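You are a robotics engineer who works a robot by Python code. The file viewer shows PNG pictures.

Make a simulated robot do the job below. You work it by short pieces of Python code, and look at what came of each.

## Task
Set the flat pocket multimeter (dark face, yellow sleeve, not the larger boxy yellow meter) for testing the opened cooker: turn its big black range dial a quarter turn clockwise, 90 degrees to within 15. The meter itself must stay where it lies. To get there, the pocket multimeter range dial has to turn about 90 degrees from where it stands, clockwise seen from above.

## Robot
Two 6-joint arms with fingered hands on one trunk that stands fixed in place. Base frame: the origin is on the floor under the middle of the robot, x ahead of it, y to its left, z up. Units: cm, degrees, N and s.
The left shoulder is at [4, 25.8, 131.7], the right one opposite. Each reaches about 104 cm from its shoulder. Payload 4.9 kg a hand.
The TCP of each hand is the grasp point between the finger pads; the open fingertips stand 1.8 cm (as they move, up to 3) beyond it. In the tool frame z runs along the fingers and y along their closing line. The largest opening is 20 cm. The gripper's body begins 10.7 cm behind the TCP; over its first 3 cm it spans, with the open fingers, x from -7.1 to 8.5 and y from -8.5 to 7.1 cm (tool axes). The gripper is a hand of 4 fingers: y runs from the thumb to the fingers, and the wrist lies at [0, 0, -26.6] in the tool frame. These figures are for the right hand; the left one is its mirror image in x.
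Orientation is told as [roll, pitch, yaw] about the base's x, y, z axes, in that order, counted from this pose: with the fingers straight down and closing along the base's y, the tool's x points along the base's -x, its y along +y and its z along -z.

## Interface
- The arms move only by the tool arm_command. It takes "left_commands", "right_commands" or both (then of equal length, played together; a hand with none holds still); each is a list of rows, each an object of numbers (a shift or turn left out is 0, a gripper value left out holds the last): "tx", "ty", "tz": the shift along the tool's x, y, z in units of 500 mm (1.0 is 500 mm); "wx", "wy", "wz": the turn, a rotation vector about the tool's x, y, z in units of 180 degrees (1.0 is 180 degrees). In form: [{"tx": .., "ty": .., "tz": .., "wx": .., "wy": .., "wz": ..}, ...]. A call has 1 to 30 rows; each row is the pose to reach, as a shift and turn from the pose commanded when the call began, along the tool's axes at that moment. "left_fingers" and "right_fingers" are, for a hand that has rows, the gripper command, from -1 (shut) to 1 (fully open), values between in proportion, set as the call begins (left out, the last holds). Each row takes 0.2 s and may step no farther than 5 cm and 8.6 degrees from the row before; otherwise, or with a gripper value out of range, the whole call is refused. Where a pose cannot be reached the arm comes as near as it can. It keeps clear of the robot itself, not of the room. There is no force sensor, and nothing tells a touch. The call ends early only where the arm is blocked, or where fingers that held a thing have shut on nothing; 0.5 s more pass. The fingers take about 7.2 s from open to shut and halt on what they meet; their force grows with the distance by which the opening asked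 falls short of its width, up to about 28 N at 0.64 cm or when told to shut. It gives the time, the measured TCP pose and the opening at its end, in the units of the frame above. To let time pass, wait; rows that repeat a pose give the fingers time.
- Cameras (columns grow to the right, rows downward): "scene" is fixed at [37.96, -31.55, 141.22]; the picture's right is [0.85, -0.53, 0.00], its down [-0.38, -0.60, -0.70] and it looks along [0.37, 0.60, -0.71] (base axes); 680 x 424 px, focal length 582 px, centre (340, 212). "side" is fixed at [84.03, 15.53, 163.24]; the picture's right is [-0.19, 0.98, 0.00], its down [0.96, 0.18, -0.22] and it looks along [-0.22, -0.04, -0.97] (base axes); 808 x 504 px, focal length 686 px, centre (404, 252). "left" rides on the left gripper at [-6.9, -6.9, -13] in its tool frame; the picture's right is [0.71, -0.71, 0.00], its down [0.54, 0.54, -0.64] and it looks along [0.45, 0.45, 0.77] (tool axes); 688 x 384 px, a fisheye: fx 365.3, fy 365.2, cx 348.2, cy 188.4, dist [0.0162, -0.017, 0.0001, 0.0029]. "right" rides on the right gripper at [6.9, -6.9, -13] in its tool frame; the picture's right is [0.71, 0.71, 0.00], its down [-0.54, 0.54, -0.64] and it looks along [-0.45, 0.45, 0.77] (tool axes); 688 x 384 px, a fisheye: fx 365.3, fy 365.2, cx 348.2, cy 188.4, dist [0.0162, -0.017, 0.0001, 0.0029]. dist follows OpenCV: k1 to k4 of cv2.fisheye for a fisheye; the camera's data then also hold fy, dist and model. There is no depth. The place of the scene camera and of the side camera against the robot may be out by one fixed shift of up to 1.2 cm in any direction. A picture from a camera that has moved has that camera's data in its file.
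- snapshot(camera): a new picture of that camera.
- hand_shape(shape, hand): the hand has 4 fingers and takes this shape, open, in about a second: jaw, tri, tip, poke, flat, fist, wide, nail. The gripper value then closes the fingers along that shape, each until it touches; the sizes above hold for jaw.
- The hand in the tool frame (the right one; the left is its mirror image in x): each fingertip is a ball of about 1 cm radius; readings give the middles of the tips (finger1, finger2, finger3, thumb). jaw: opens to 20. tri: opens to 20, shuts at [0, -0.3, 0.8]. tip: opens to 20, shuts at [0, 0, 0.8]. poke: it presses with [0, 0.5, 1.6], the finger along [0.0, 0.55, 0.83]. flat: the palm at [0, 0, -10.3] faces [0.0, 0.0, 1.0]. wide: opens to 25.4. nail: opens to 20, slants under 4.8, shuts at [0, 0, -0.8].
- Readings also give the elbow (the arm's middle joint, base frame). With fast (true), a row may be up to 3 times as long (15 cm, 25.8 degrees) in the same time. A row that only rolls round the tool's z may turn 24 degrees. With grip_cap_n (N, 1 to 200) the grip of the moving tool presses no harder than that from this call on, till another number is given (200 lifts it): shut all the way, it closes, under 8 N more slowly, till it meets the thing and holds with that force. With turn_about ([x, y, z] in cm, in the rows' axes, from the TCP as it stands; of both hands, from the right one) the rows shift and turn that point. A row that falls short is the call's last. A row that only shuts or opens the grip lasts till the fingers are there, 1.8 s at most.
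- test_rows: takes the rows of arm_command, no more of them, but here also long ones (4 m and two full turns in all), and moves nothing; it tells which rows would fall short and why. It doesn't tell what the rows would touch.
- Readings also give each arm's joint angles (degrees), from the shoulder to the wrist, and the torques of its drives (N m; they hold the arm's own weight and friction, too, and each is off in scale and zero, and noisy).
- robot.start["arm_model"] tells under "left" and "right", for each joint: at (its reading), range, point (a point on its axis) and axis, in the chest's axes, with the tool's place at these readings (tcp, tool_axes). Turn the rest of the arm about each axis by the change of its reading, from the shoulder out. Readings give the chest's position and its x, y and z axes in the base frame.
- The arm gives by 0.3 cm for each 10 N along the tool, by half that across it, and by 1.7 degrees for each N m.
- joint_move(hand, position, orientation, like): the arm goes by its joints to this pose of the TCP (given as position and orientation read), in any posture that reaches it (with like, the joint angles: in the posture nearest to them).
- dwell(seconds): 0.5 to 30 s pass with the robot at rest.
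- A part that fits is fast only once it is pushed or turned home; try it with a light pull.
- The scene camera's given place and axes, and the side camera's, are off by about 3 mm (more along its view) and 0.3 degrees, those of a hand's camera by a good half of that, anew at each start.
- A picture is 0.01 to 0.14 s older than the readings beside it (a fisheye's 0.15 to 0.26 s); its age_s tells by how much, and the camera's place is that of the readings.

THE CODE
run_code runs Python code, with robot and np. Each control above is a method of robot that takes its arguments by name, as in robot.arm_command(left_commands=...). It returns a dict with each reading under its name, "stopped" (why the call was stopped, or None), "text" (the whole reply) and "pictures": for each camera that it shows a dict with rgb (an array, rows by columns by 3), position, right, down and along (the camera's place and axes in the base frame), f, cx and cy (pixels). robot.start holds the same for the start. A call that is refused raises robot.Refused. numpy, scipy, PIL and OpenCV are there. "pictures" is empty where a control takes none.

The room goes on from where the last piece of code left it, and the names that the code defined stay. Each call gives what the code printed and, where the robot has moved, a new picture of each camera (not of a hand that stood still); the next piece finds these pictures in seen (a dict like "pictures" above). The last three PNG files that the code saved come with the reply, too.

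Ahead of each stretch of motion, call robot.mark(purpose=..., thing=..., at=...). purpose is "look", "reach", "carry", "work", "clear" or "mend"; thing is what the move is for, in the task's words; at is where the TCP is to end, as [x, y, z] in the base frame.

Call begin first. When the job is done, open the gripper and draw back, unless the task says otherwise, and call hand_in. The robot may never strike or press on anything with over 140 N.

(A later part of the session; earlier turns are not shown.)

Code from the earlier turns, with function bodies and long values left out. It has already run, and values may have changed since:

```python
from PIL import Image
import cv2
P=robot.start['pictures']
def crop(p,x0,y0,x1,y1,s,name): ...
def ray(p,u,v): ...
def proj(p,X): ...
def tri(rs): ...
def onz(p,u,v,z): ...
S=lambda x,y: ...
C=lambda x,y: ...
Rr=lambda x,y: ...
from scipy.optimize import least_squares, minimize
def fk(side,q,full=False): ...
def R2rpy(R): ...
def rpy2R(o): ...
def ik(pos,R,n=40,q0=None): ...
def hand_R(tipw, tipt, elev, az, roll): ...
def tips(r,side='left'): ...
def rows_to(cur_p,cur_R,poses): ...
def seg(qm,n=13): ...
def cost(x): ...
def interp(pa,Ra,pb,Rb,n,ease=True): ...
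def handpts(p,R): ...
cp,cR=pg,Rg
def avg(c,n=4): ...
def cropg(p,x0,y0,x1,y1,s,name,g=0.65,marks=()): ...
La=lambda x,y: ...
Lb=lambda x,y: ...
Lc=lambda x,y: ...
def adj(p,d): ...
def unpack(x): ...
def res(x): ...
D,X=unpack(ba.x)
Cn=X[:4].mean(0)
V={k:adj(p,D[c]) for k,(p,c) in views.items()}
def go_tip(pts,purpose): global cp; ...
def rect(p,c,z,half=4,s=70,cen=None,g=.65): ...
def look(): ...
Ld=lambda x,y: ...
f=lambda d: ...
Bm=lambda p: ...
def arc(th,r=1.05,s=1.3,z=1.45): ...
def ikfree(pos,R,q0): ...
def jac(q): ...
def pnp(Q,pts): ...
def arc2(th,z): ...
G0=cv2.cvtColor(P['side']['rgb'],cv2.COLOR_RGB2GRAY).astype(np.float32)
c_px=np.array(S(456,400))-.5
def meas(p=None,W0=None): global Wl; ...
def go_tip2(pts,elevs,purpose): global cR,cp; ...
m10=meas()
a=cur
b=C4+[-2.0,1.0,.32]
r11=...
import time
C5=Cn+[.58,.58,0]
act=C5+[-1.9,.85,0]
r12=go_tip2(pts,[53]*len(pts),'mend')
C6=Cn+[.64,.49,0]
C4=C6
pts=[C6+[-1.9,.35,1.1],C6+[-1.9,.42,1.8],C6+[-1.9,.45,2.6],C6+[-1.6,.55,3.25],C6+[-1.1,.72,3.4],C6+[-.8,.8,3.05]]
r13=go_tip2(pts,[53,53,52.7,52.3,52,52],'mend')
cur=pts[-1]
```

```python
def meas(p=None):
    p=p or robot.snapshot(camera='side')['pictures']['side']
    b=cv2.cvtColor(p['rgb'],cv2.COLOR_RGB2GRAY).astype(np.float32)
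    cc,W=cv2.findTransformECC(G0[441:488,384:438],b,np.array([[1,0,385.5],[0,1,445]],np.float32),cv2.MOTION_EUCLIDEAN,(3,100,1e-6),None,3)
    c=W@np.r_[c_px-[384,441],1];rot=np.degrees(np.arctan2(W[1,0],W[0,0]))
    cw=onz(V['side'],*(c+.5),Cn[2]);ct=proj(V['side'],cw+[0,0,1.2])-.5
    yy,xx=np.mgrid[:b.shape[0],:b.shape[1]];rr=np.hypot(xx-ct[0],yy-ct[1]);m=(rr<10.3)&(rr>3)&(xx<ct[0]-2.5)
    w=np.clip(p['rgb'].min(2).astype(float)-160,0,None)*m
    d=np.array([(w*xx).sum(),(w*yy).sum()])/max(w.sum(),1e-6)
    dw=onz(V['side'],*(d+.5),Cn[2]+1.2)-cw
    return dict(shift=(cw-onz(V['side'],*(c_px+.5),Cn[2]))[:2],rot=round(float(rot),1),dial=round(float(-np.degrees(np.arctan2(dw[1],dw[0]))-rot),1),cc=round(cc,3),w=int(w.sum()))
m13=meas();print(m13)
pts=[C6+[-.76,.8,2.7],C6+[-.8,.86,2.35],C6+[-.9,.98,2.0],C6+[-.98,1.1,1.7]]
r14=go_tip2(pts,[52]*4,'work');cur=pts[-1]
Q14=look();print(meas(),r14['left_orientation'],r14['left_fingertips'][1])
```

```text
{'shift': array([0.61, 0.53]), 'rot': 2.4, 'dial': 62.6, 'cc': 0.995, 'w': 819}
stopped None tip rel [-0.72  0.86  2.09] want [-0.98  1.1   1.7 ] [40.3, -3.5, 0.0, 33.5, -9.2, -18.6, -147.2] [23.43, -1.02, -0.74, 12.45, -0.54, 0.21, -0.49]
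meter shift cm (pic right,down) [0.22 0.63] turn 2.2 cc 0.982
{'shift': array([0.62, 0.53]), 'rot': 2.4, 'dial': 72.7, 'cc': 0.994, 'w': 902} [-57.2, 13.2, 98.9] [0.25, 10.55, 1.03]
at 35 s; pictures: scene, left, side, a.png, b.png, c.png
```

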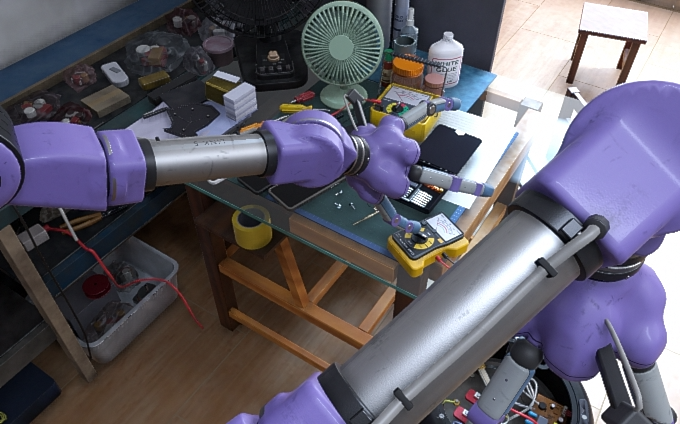

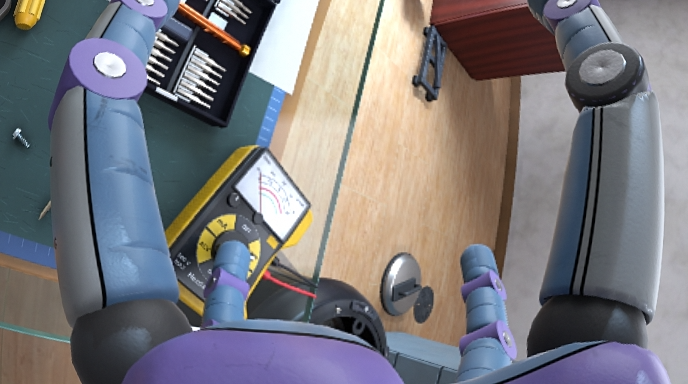

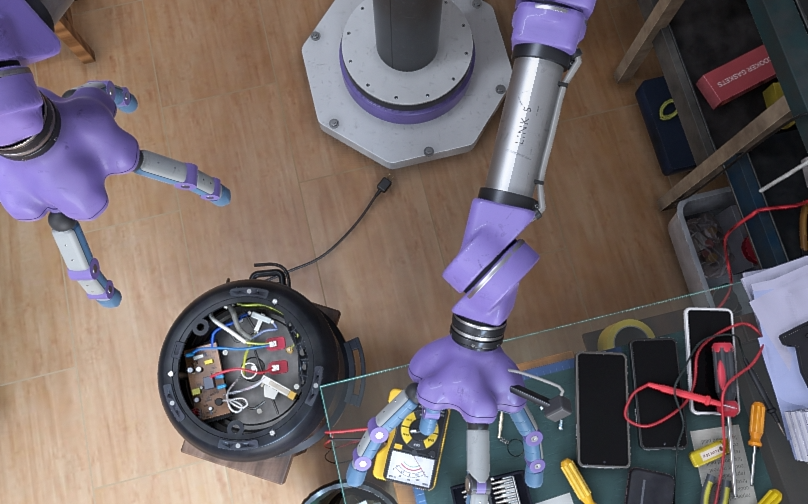

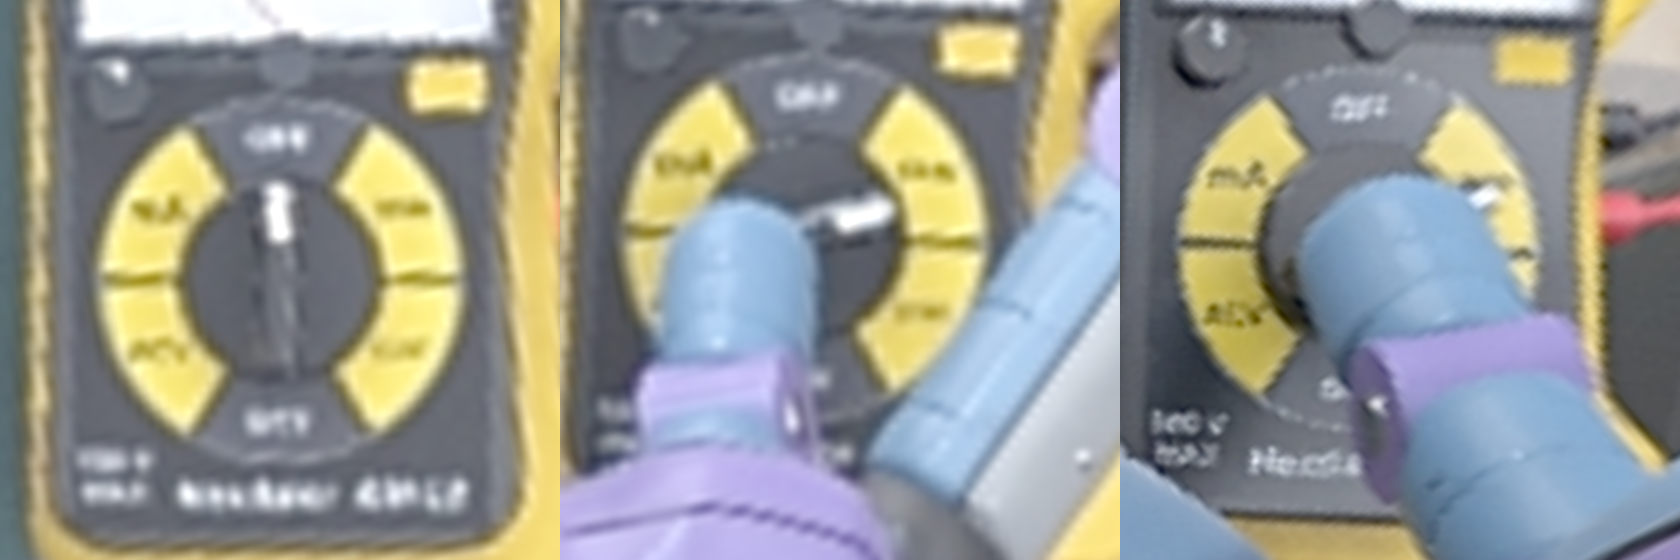

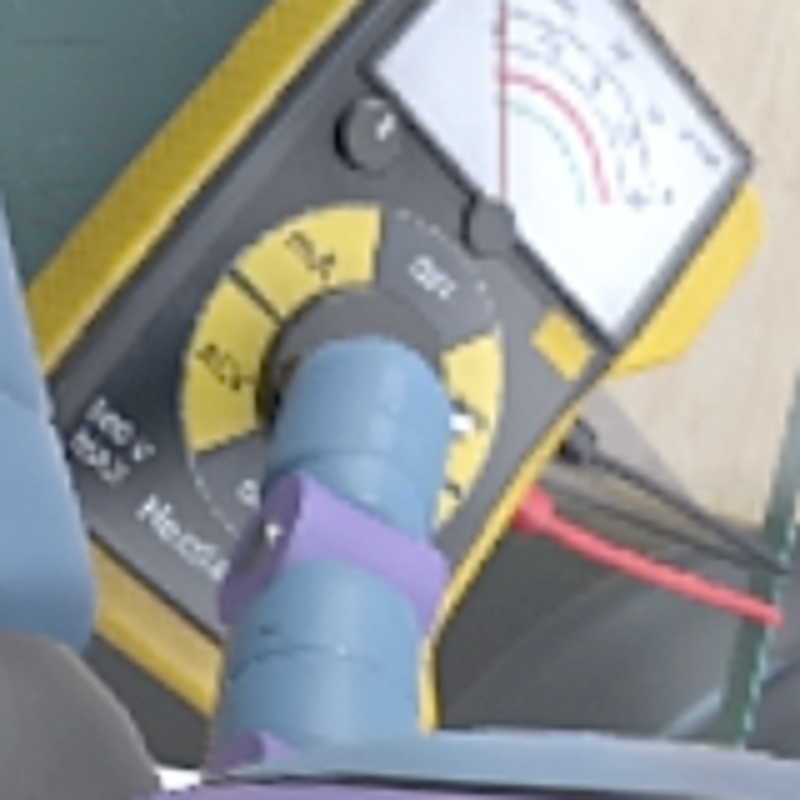

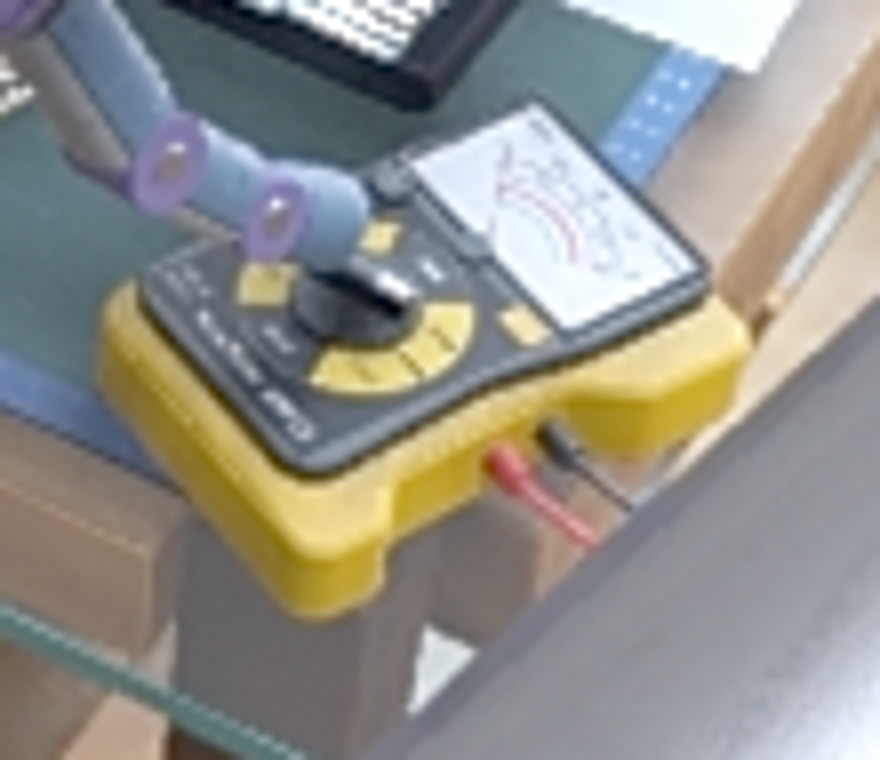

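```python
pts=[cur+[.1,.01,-.02],cur+[.2,.02,-.04]]
r15=go_tip2(pts,[52]*2,'work');cur=pts[-1]
for k in range(4):
    time.sleep(.3);m=meas();print(m,r15['left_orientation'],r15['left_fingertips'][1])
    if m['dial']>87 or np.linalg.norm(m['shift']-m13['shift'])>.1 or k==3: break
    cur=cur+[min(.15,(90-m['dial'])*.017),0,0];r15=go_tip2([cur],[52],'work')
Q15=look()
```

```text
stopped None tip rel [-0.58  0.9   2.23] want [-0.78  1.12  1.66] [41.0, -3.5, 0.0, 32.5, -9.1, -18.3, -147.1] [20.6, -0.81, -0.42, 9.66, -0.49, -0.6, -0.62]
{'shift': array([0.62, 0.53]), 'rot': 2.4, 'dial': 74.2, 'cc': 0.995, 'w': 849} [-57.1, 13.4, 99.0] [0.11, 10.74, 0.86]
stopped None tip rel [-0.51  0.97  2.24] want [-0.63  1.12  1.66] [42.1, -3.4, 0.0, 30.9, -9.3, -17.8, -147.0] [18.53, -1.58, -0.45, 8.35, -0.33, -1.02, -0.61]
{'shift': array([0.62, 0.53]), 'rot': 2.4, 'dial': 76.8, 'cc': 0.995, 'w': 548} [-57.1, 13.4, 98.9] [-0.02, 10.9, 0.78]
stopped None tip rel [-0.37  0.96  2.26] want [-0.48  1.12  1.66] [42.7, -3.4, 0.0, 30.2, -9.0, -17.9, -147.3] [17.34, -1.61, -0.04, 7.94, -0.45, -1.02, -0.55]
{'shift': array([0.62, 0.53]), 'rot': 2.4, 'dial': 79.4, 'cc': 0.995, 'w': 598} [-56.8, 13.4, 98.9] [-0.1, 10.86, 0.9]
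stopped None tip rel [-0.32  1.06  2.34] want [-0.33  1.12  1.66] [43.1, -3.4, 0.0, 29.3, -9.6, -17.4, -146.9] [18.67, -2.1, 0.02, 8.44, -0.3, -0.88, -0.53]
{'shift': array([0.63, 0.53]), 'rot': 2.4, 'dial': 83.6, 'cc': 0.995, 'w': 822} [-56.8, 13.4, 98.9] [-0.15, 10.83, 0.75]
meter shift cm (pic right,down) [0.22 0.66] turn 1.38 cc 0.934
at 38 s; pictures: scene, left, side, a.png, b.png, c.png
```

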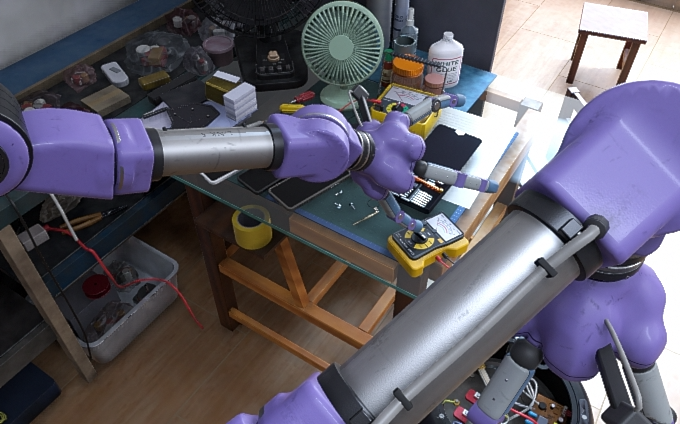

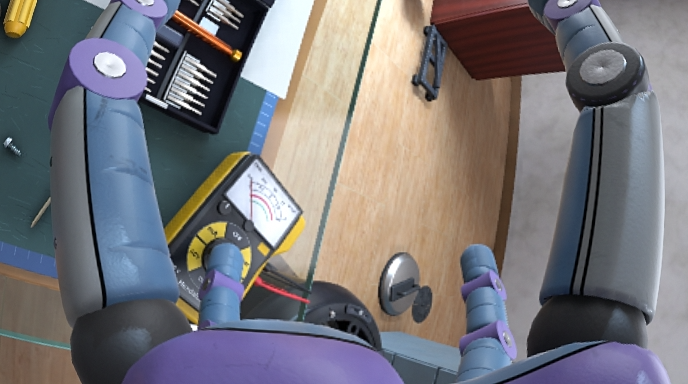

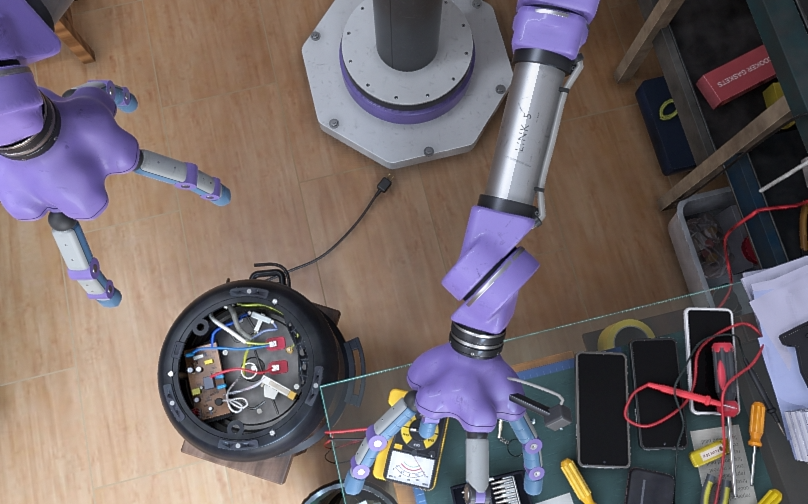

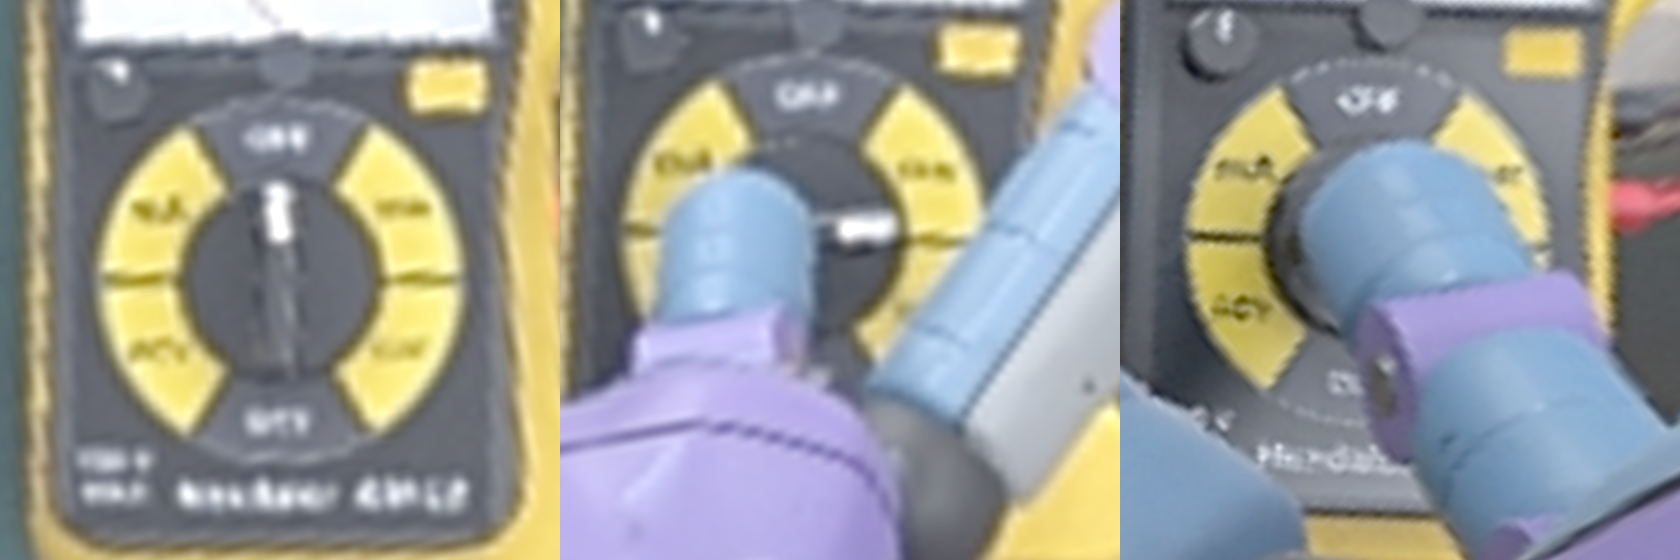

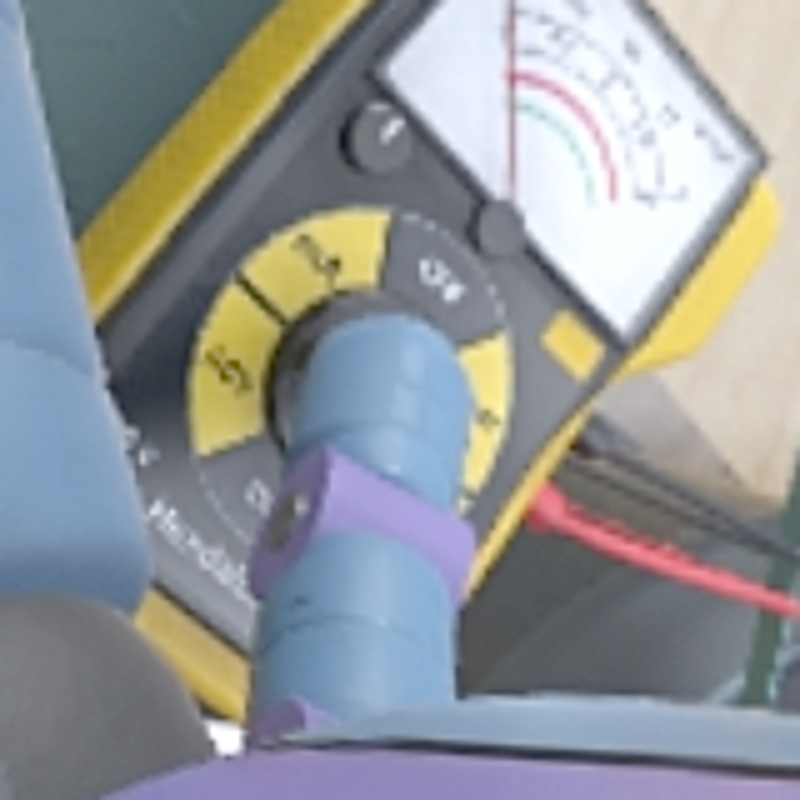

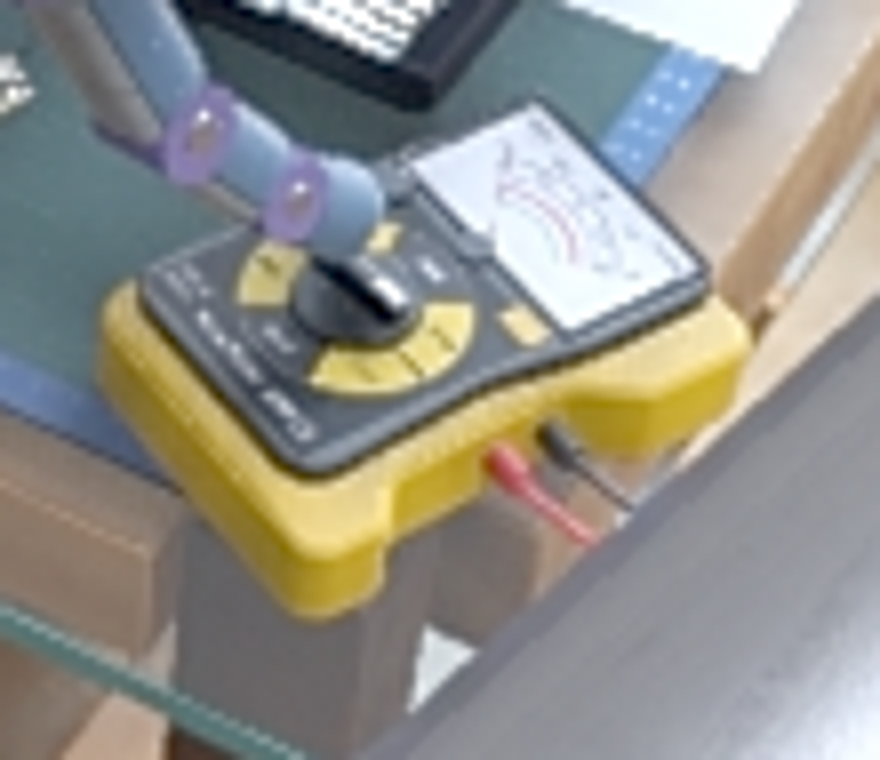

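```python
cur=cur+[.18,.02,0];r16=go_tip2([cur],[52],'work');time.sleep(.3);m=meas();print(m)
if 85<m['dial']<96:
    pts=[cur+[.2,-.05,.35],cur+[.4,-.12,.75],cur+[.45,-.15,1.2],cur+[.2,0,2.1],cur+[-1.0,.6,3.8],cur+[-3,1.5,6],cur+[-5.6,2.7,8.4],cur+[-8.2,3.9,10.6],cur+[-10.2,4.7,12.2],cur+[-11,5,12.8]]
    r17=go_tip2(pts,[52]*len(pts),'clear');cur=pts[-1]
time.sleep(.5)
Q17=look();print(meas())
```

```text
stopped None tip rel [-0.22  1.    2.14] want [-0.15  1.14  1.66] [43.7, -3.4, 0.0, 28.3, -10.7, -16.7, -146.3] [17.78, -1.96, 0.36, 8.94, -0.34, -0.7, -0.43]
{'shift': array([0.63, 0.52]), 'rot': 2.3, 'dial': 89.0, 'cc': 0.995, 'w': 693}
stopped None tip rel [-11.38   6.26  14.32] want [-11.15   6.14  14.46] [16.7, 0.7, 0.0, 87.5, 13.7, -52.7, -150.0] [21.05, -0.95, -0.76, 15.84, -0.26, 1.04, -0.32]
meter shift cm (pic right,down) [0.21 0.64] turn 2.31 cc 0.996
{'shift': array([0.63, 0.52]), 'rot': 2.3, 'dial': 63.3, 'cc': 0.996, 'w': 933}
at 41 s; pictures: scene, left, side, a.png, b.png, c.png
```

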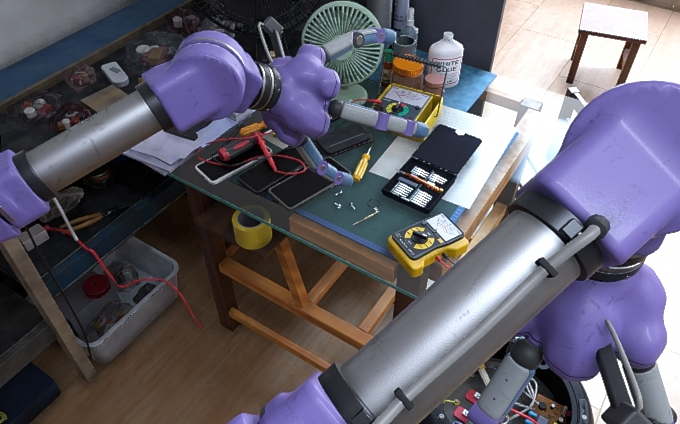

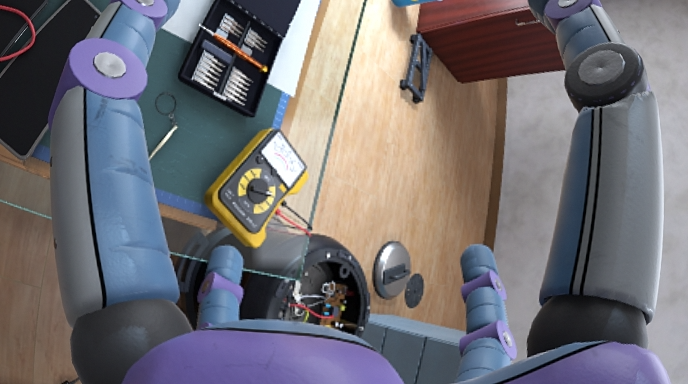

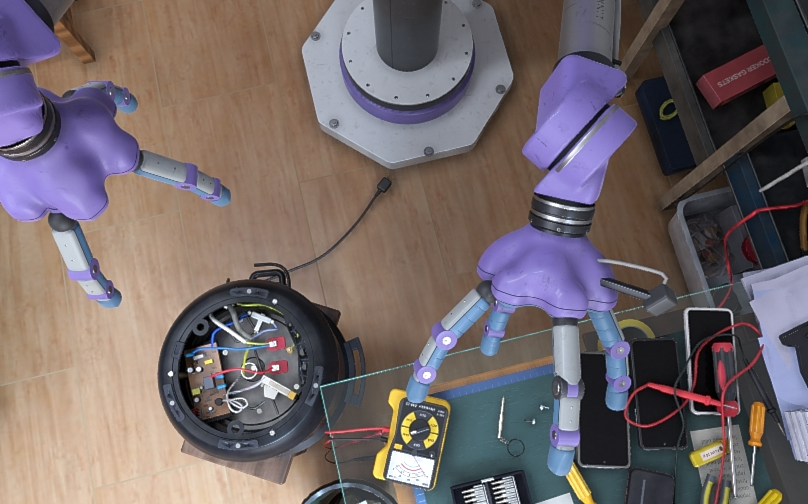

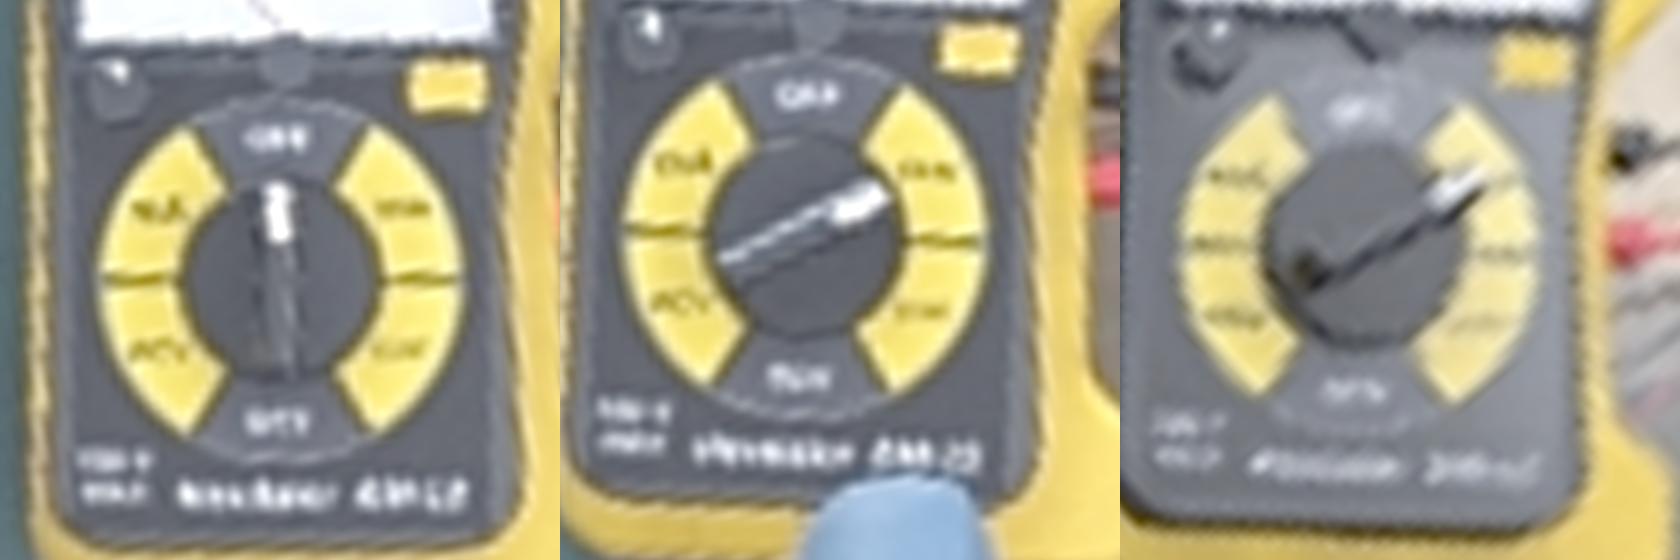

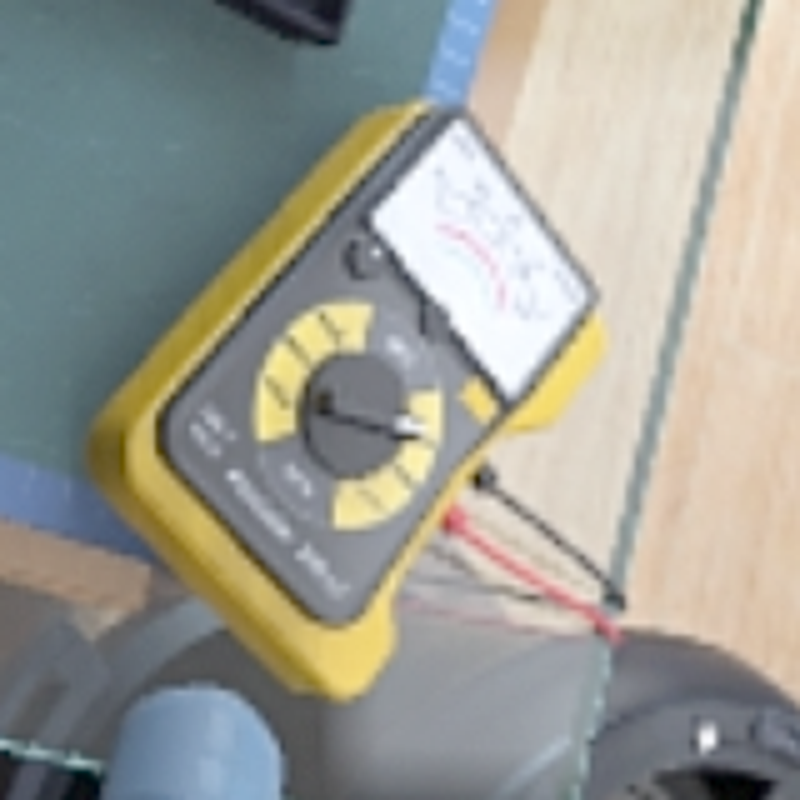

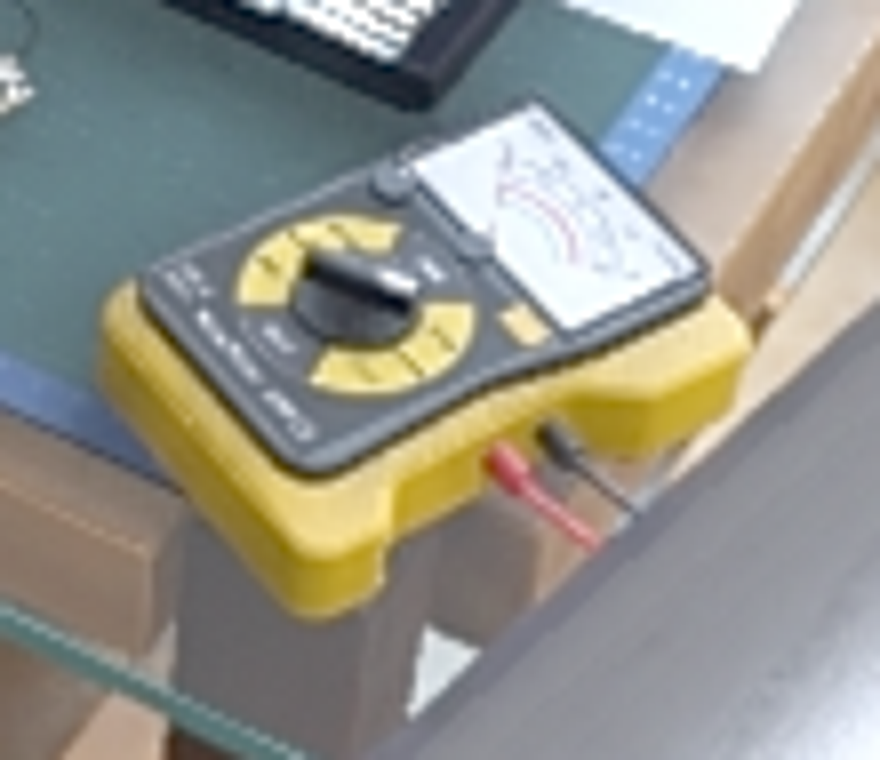

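```python
from scipy.ndimage import map_coordinates
def stack(c,n=6):
    ps=[robot.snapshot(camera=c)['pictures'][c] for i in range(n)]
    p=dict(ps[-1]);p['rgb']=np.round(np.mean([x['rgb'] for x in ps],0)).astype(np.uint8);return p
def ringfit(p,cam,cw):
    Vv=adj(p,D[cam]);g=p['rgb'][...,:2].astype(float).mean(2);pts=[]
    for a in list(range(42,80,4))+list(range(102,142,4))+list(range(222,262,4))+list(range(282,322,4)):
        d=np.array([np.cos(np.radians(a)),-np.sin(np.radians(a)),0]);rs=np.linspace(2.25,2.95,71)
        uv=np.array([proj(Vv,cw+r*d) for r in rs])-.5;v=map_coordinates(g,[uv[:,1],uv[:,0]],order=1)
        gr=np.clip(-np.gradient(v),0,None)**2;pts.append((cw+(gr*rs).sum()/gr.sum()*d)[:2])
    pts=np.array(pts);s=least_squares(lambda x:np.linalg.norm(pts-x[:2],axis=1)-x[2],[cw[0],cw[1],2.6],loss='soft_l1',f_scale=.03)
    return np.r_[s.x[:2],Cn[2]],s.x[2]
Sd=stack('side')
for p,cw in [(P['side'],Cn),(Sd,Cn+[.62,.52,0])]:
    c,r=ringfit(p,'side',cw);print(np.round((c-Cn)*10,2),r)
print('assumed',(onz(V['side'],*(c_px+.5),Cn[2])-Cn)*10,meas(Sd))
c0,_=ringfit(P['side'],'side',Cn);c1,_=ringfit(Sd,'side',Cn+[.62,.52,0])
def over(p,cam,c,angs,z=1.2):
    im=rect(p,cam,Cn[2]+z,half=2,s=100,cen=c,g=.8)
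    for a in angs:
        d=np.array([np.sin(np.radians(a)),-np.cos(np.radians(a))])*190
        cv2.line(im,tuple((200-d).astype(int).tolist()),tuple((200+d).astype(int).tolist()),(255,0,0),1)
    return im
Image.fromarray(np.vstack([np.hstack([over(P['side'],'side',c0,[0]),over(Sd,'side',c1,[62.4]),over(Q14['side'],'side',c1,[72.4]),over(Q15['side'],'side',c1,[84])]),
 np.hstack([over(P['scene'],'scene',c0,[0]),over(Q17['scene'],'scene',c1,[62.4]),over(Q14['scene'],'scene',c1,[72.4]),over(Q15['scene'],'scene',c1,[84])])])).save('a.png')
```

```text
[ 0.03 -0.08  0.  ] 2.5769769545547865
[6.2  4.98 0.  ] 2.5776119886045663
assumed [0.24 0.05 0.  ] {'shift': array([0.63, 0.52]), 'rot': 2.3, 'dial': 63.3, 'cc': 0.996, 'w': 930}
at 41 s; pictures: a.png
```

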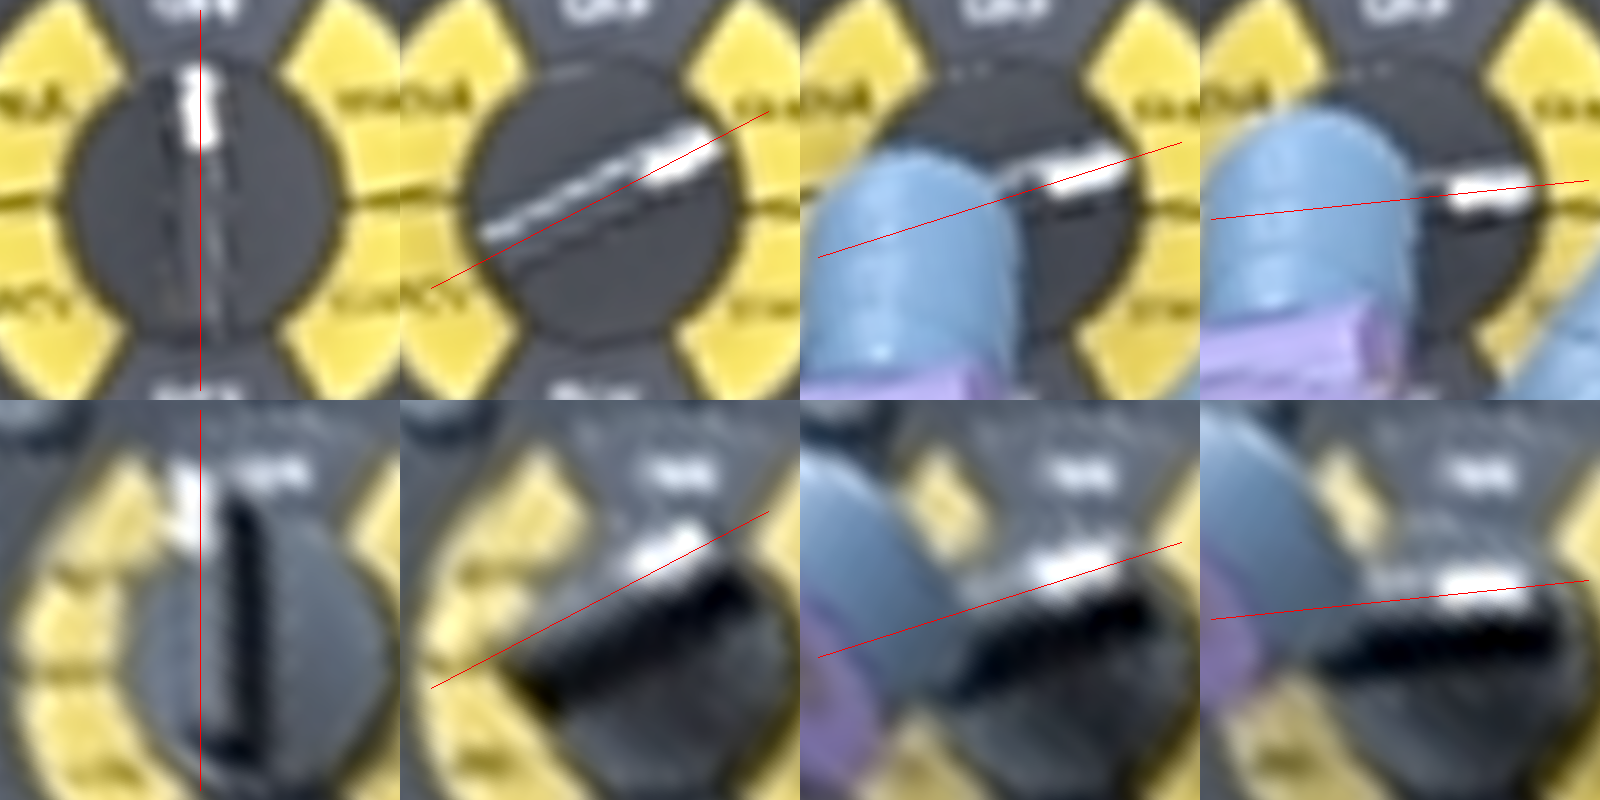

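```python
c_px=proj(V['side'],c0+[-.008,-.015,0])-.5
c00=onz(V['side'],*(c_px+.5),Cn[2]);print(meas(Sd),meas(Q15['side']))
def m2():
    time.sleep(.25);m=meas(stack('side',2));print('   ',m);return m
a=cur;mid=C6+[-1.2,1.0,6];b=C6+[-.8,.8,3.05]
pts=[(1-u)**2*a+2*u*(1-u)*mid+u*u*b for u in [.04,.13,.26,.42,.58,.73,.86,.95,1]]
pts+=[C6+v for v in np.array([[-.78,.8,2.7],[-.8,.88,2.35],[-.8,1.0,2.0],[-.7,1.06,1.82],[-.52,1.08,1.8],[-.36,1.1,1.8],[-.22,1.1,1.8]])]
r18=go_tip2(pts,[52]*len(pts),'mend');cur=pts[-1]
m=m2();print(r18['left_orientation'],r18['left_fingertips'][1]);Q18=look()
```

```text
{'shift': array([0.63, 0.53]), 'rot': 2.3, 'dial': 60.7, 'cc': 0.996, 'w': 930} {'shift': array([0.63, 0.53]), 'rot': 2.4, 'dial': 81.4, 'cc': 0.995, 'w': 817}
stopped None tip rel [0.   1.12 2.01] want [-0.22  1.1   1.8 ] [42.8, -3.4, 0.0, 28.8, -13.4, -15.3, -144.7] [24.13, -3.48, -0.16, 11.94, -0.31, 0.31, -0.44]
    {'shift': array([0.63, 0.52]), 'rot': 2.4, 'dial': 59.5, 'cc': 0.995, 'w': 829}
[-58.1, 13.0, 98.7] [0.03, 10.74, 0.9]
meter shift cm (pic right,down) [0.21 0.65] turn 1.79 cc 0.947
at 45 s; pictures: scene, left, side, a.png, b.png, c.png
```

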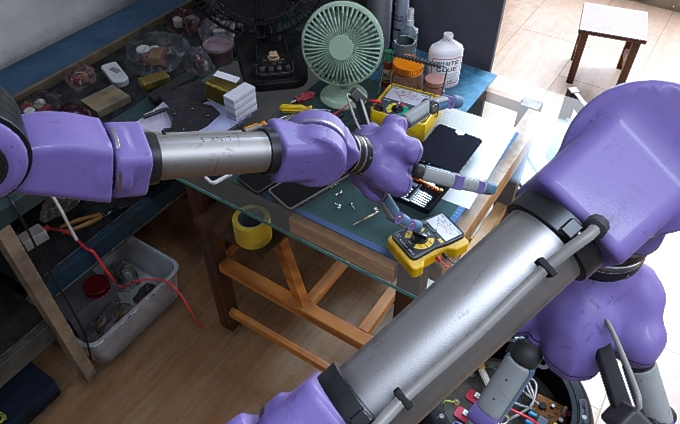

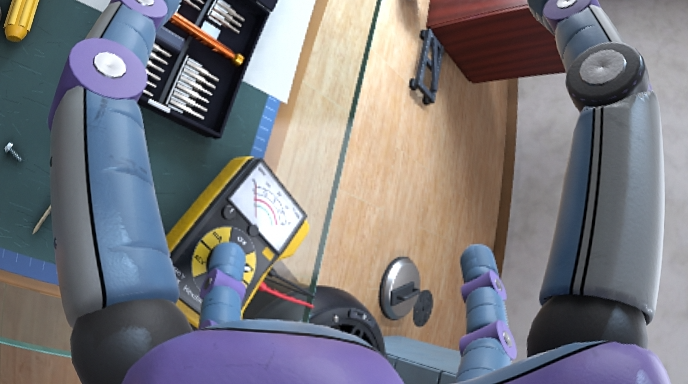

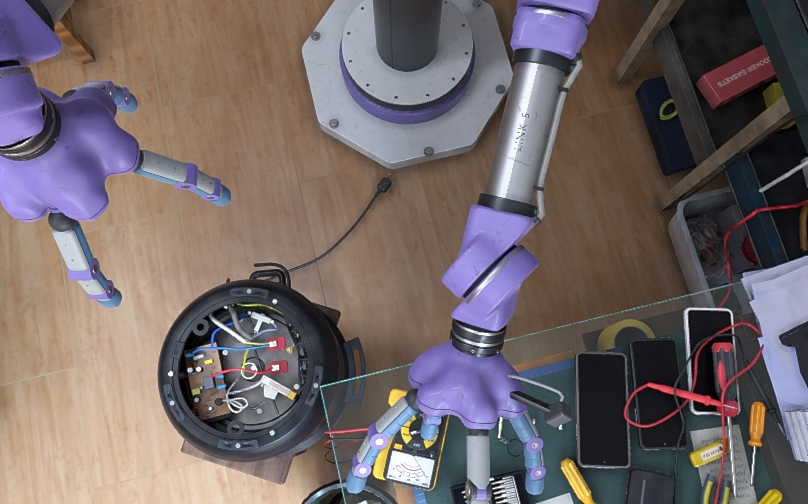

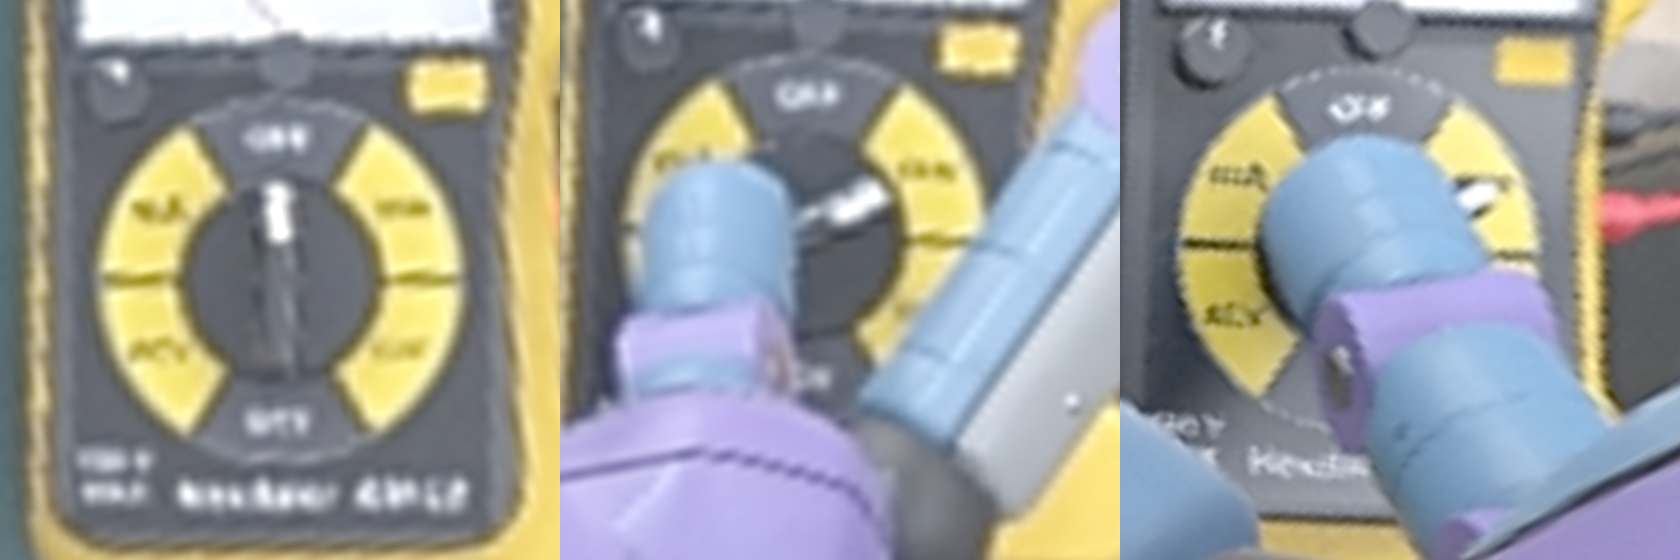

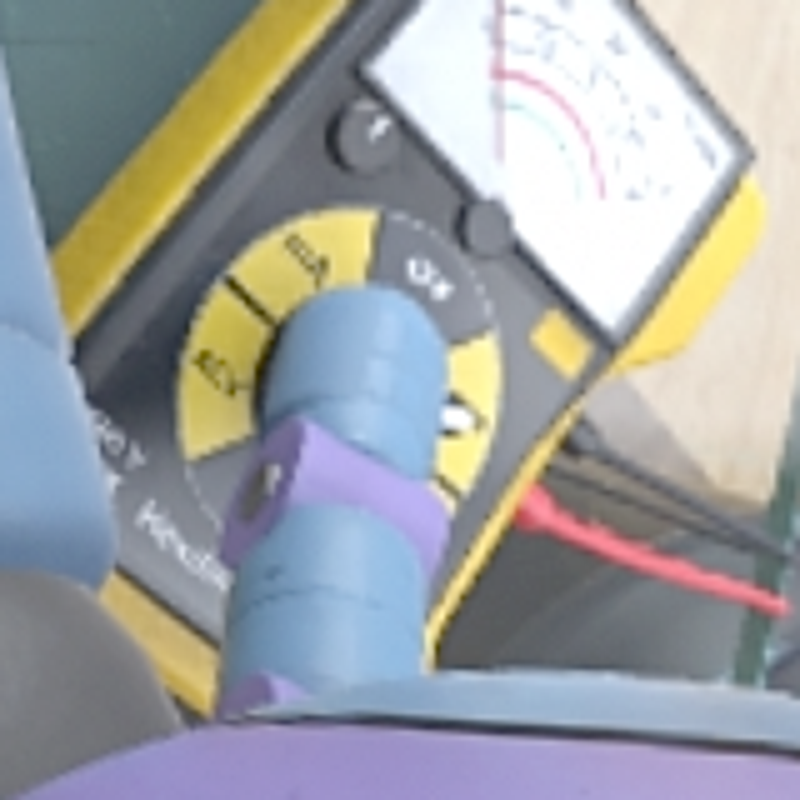

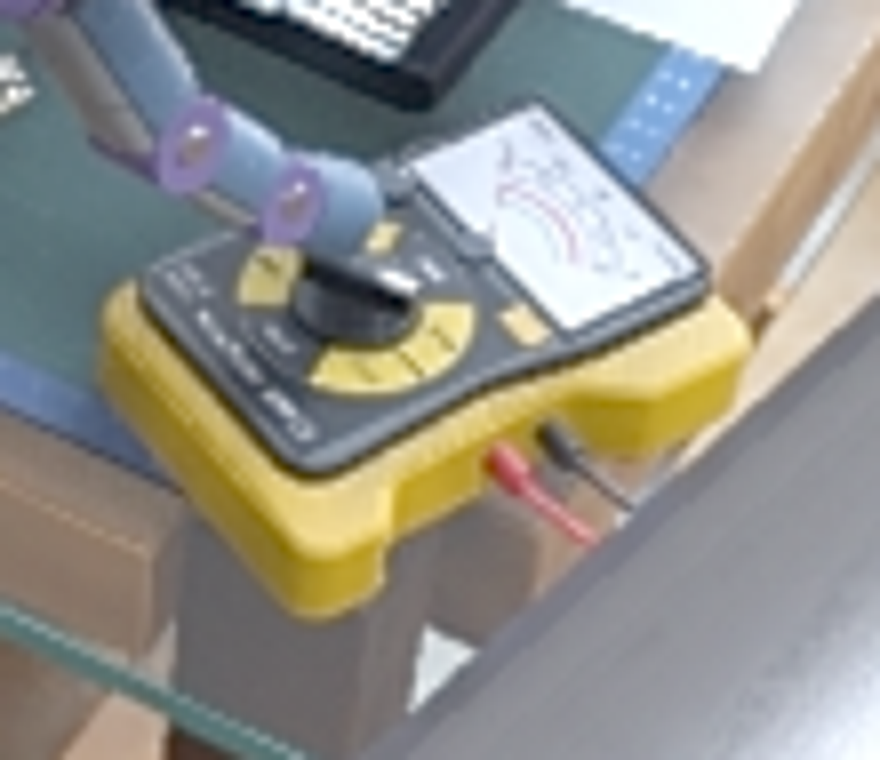

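```python
pts=[C6+v for v in np.array([[-.08,1.1,2.45],[-.2,1.05,3.1],[-.7,.88,3.25],[-.9,.78,3.0],[-.9,.76,2.65],[-.93,.8,2.3],[-1.02,.9,1.95],[-1.1,1.0,1.62],[-1.0,1.02,1.56],[-.88,1.04,1.56]])]
r19=go_tip2(pts,[52]*len(pts),'mend');cur=pts[-1]
m=m2();print(r19['left_orientation'],r19['left_fingertips'][1]);Q19=look()
```

```text
stopped None tip rel [-0.4   1.06  2.22] want [-0.88  1.04  1.56] [40.7, -3.6, 0.0, 32.4, -11.6, -17.1, -145.9] [21.05, -4.47, -0.14, 11.35, -0.15, -0.05, -0.41]
    {'shift': array([0.63, 0.52]), 'rot': 2.4, 'dial': 87.3, 'cc': 0.995, 'w': 711}
[-57.8, 12.9, 98.7] [0.07, 10.37, 1.01]
meter shift cm (pic right,down) [0.2  0.64] turn 2.2 cc 0.981
at 48 s; pictures: scene, left, side, a.png, b.png, c.png
```

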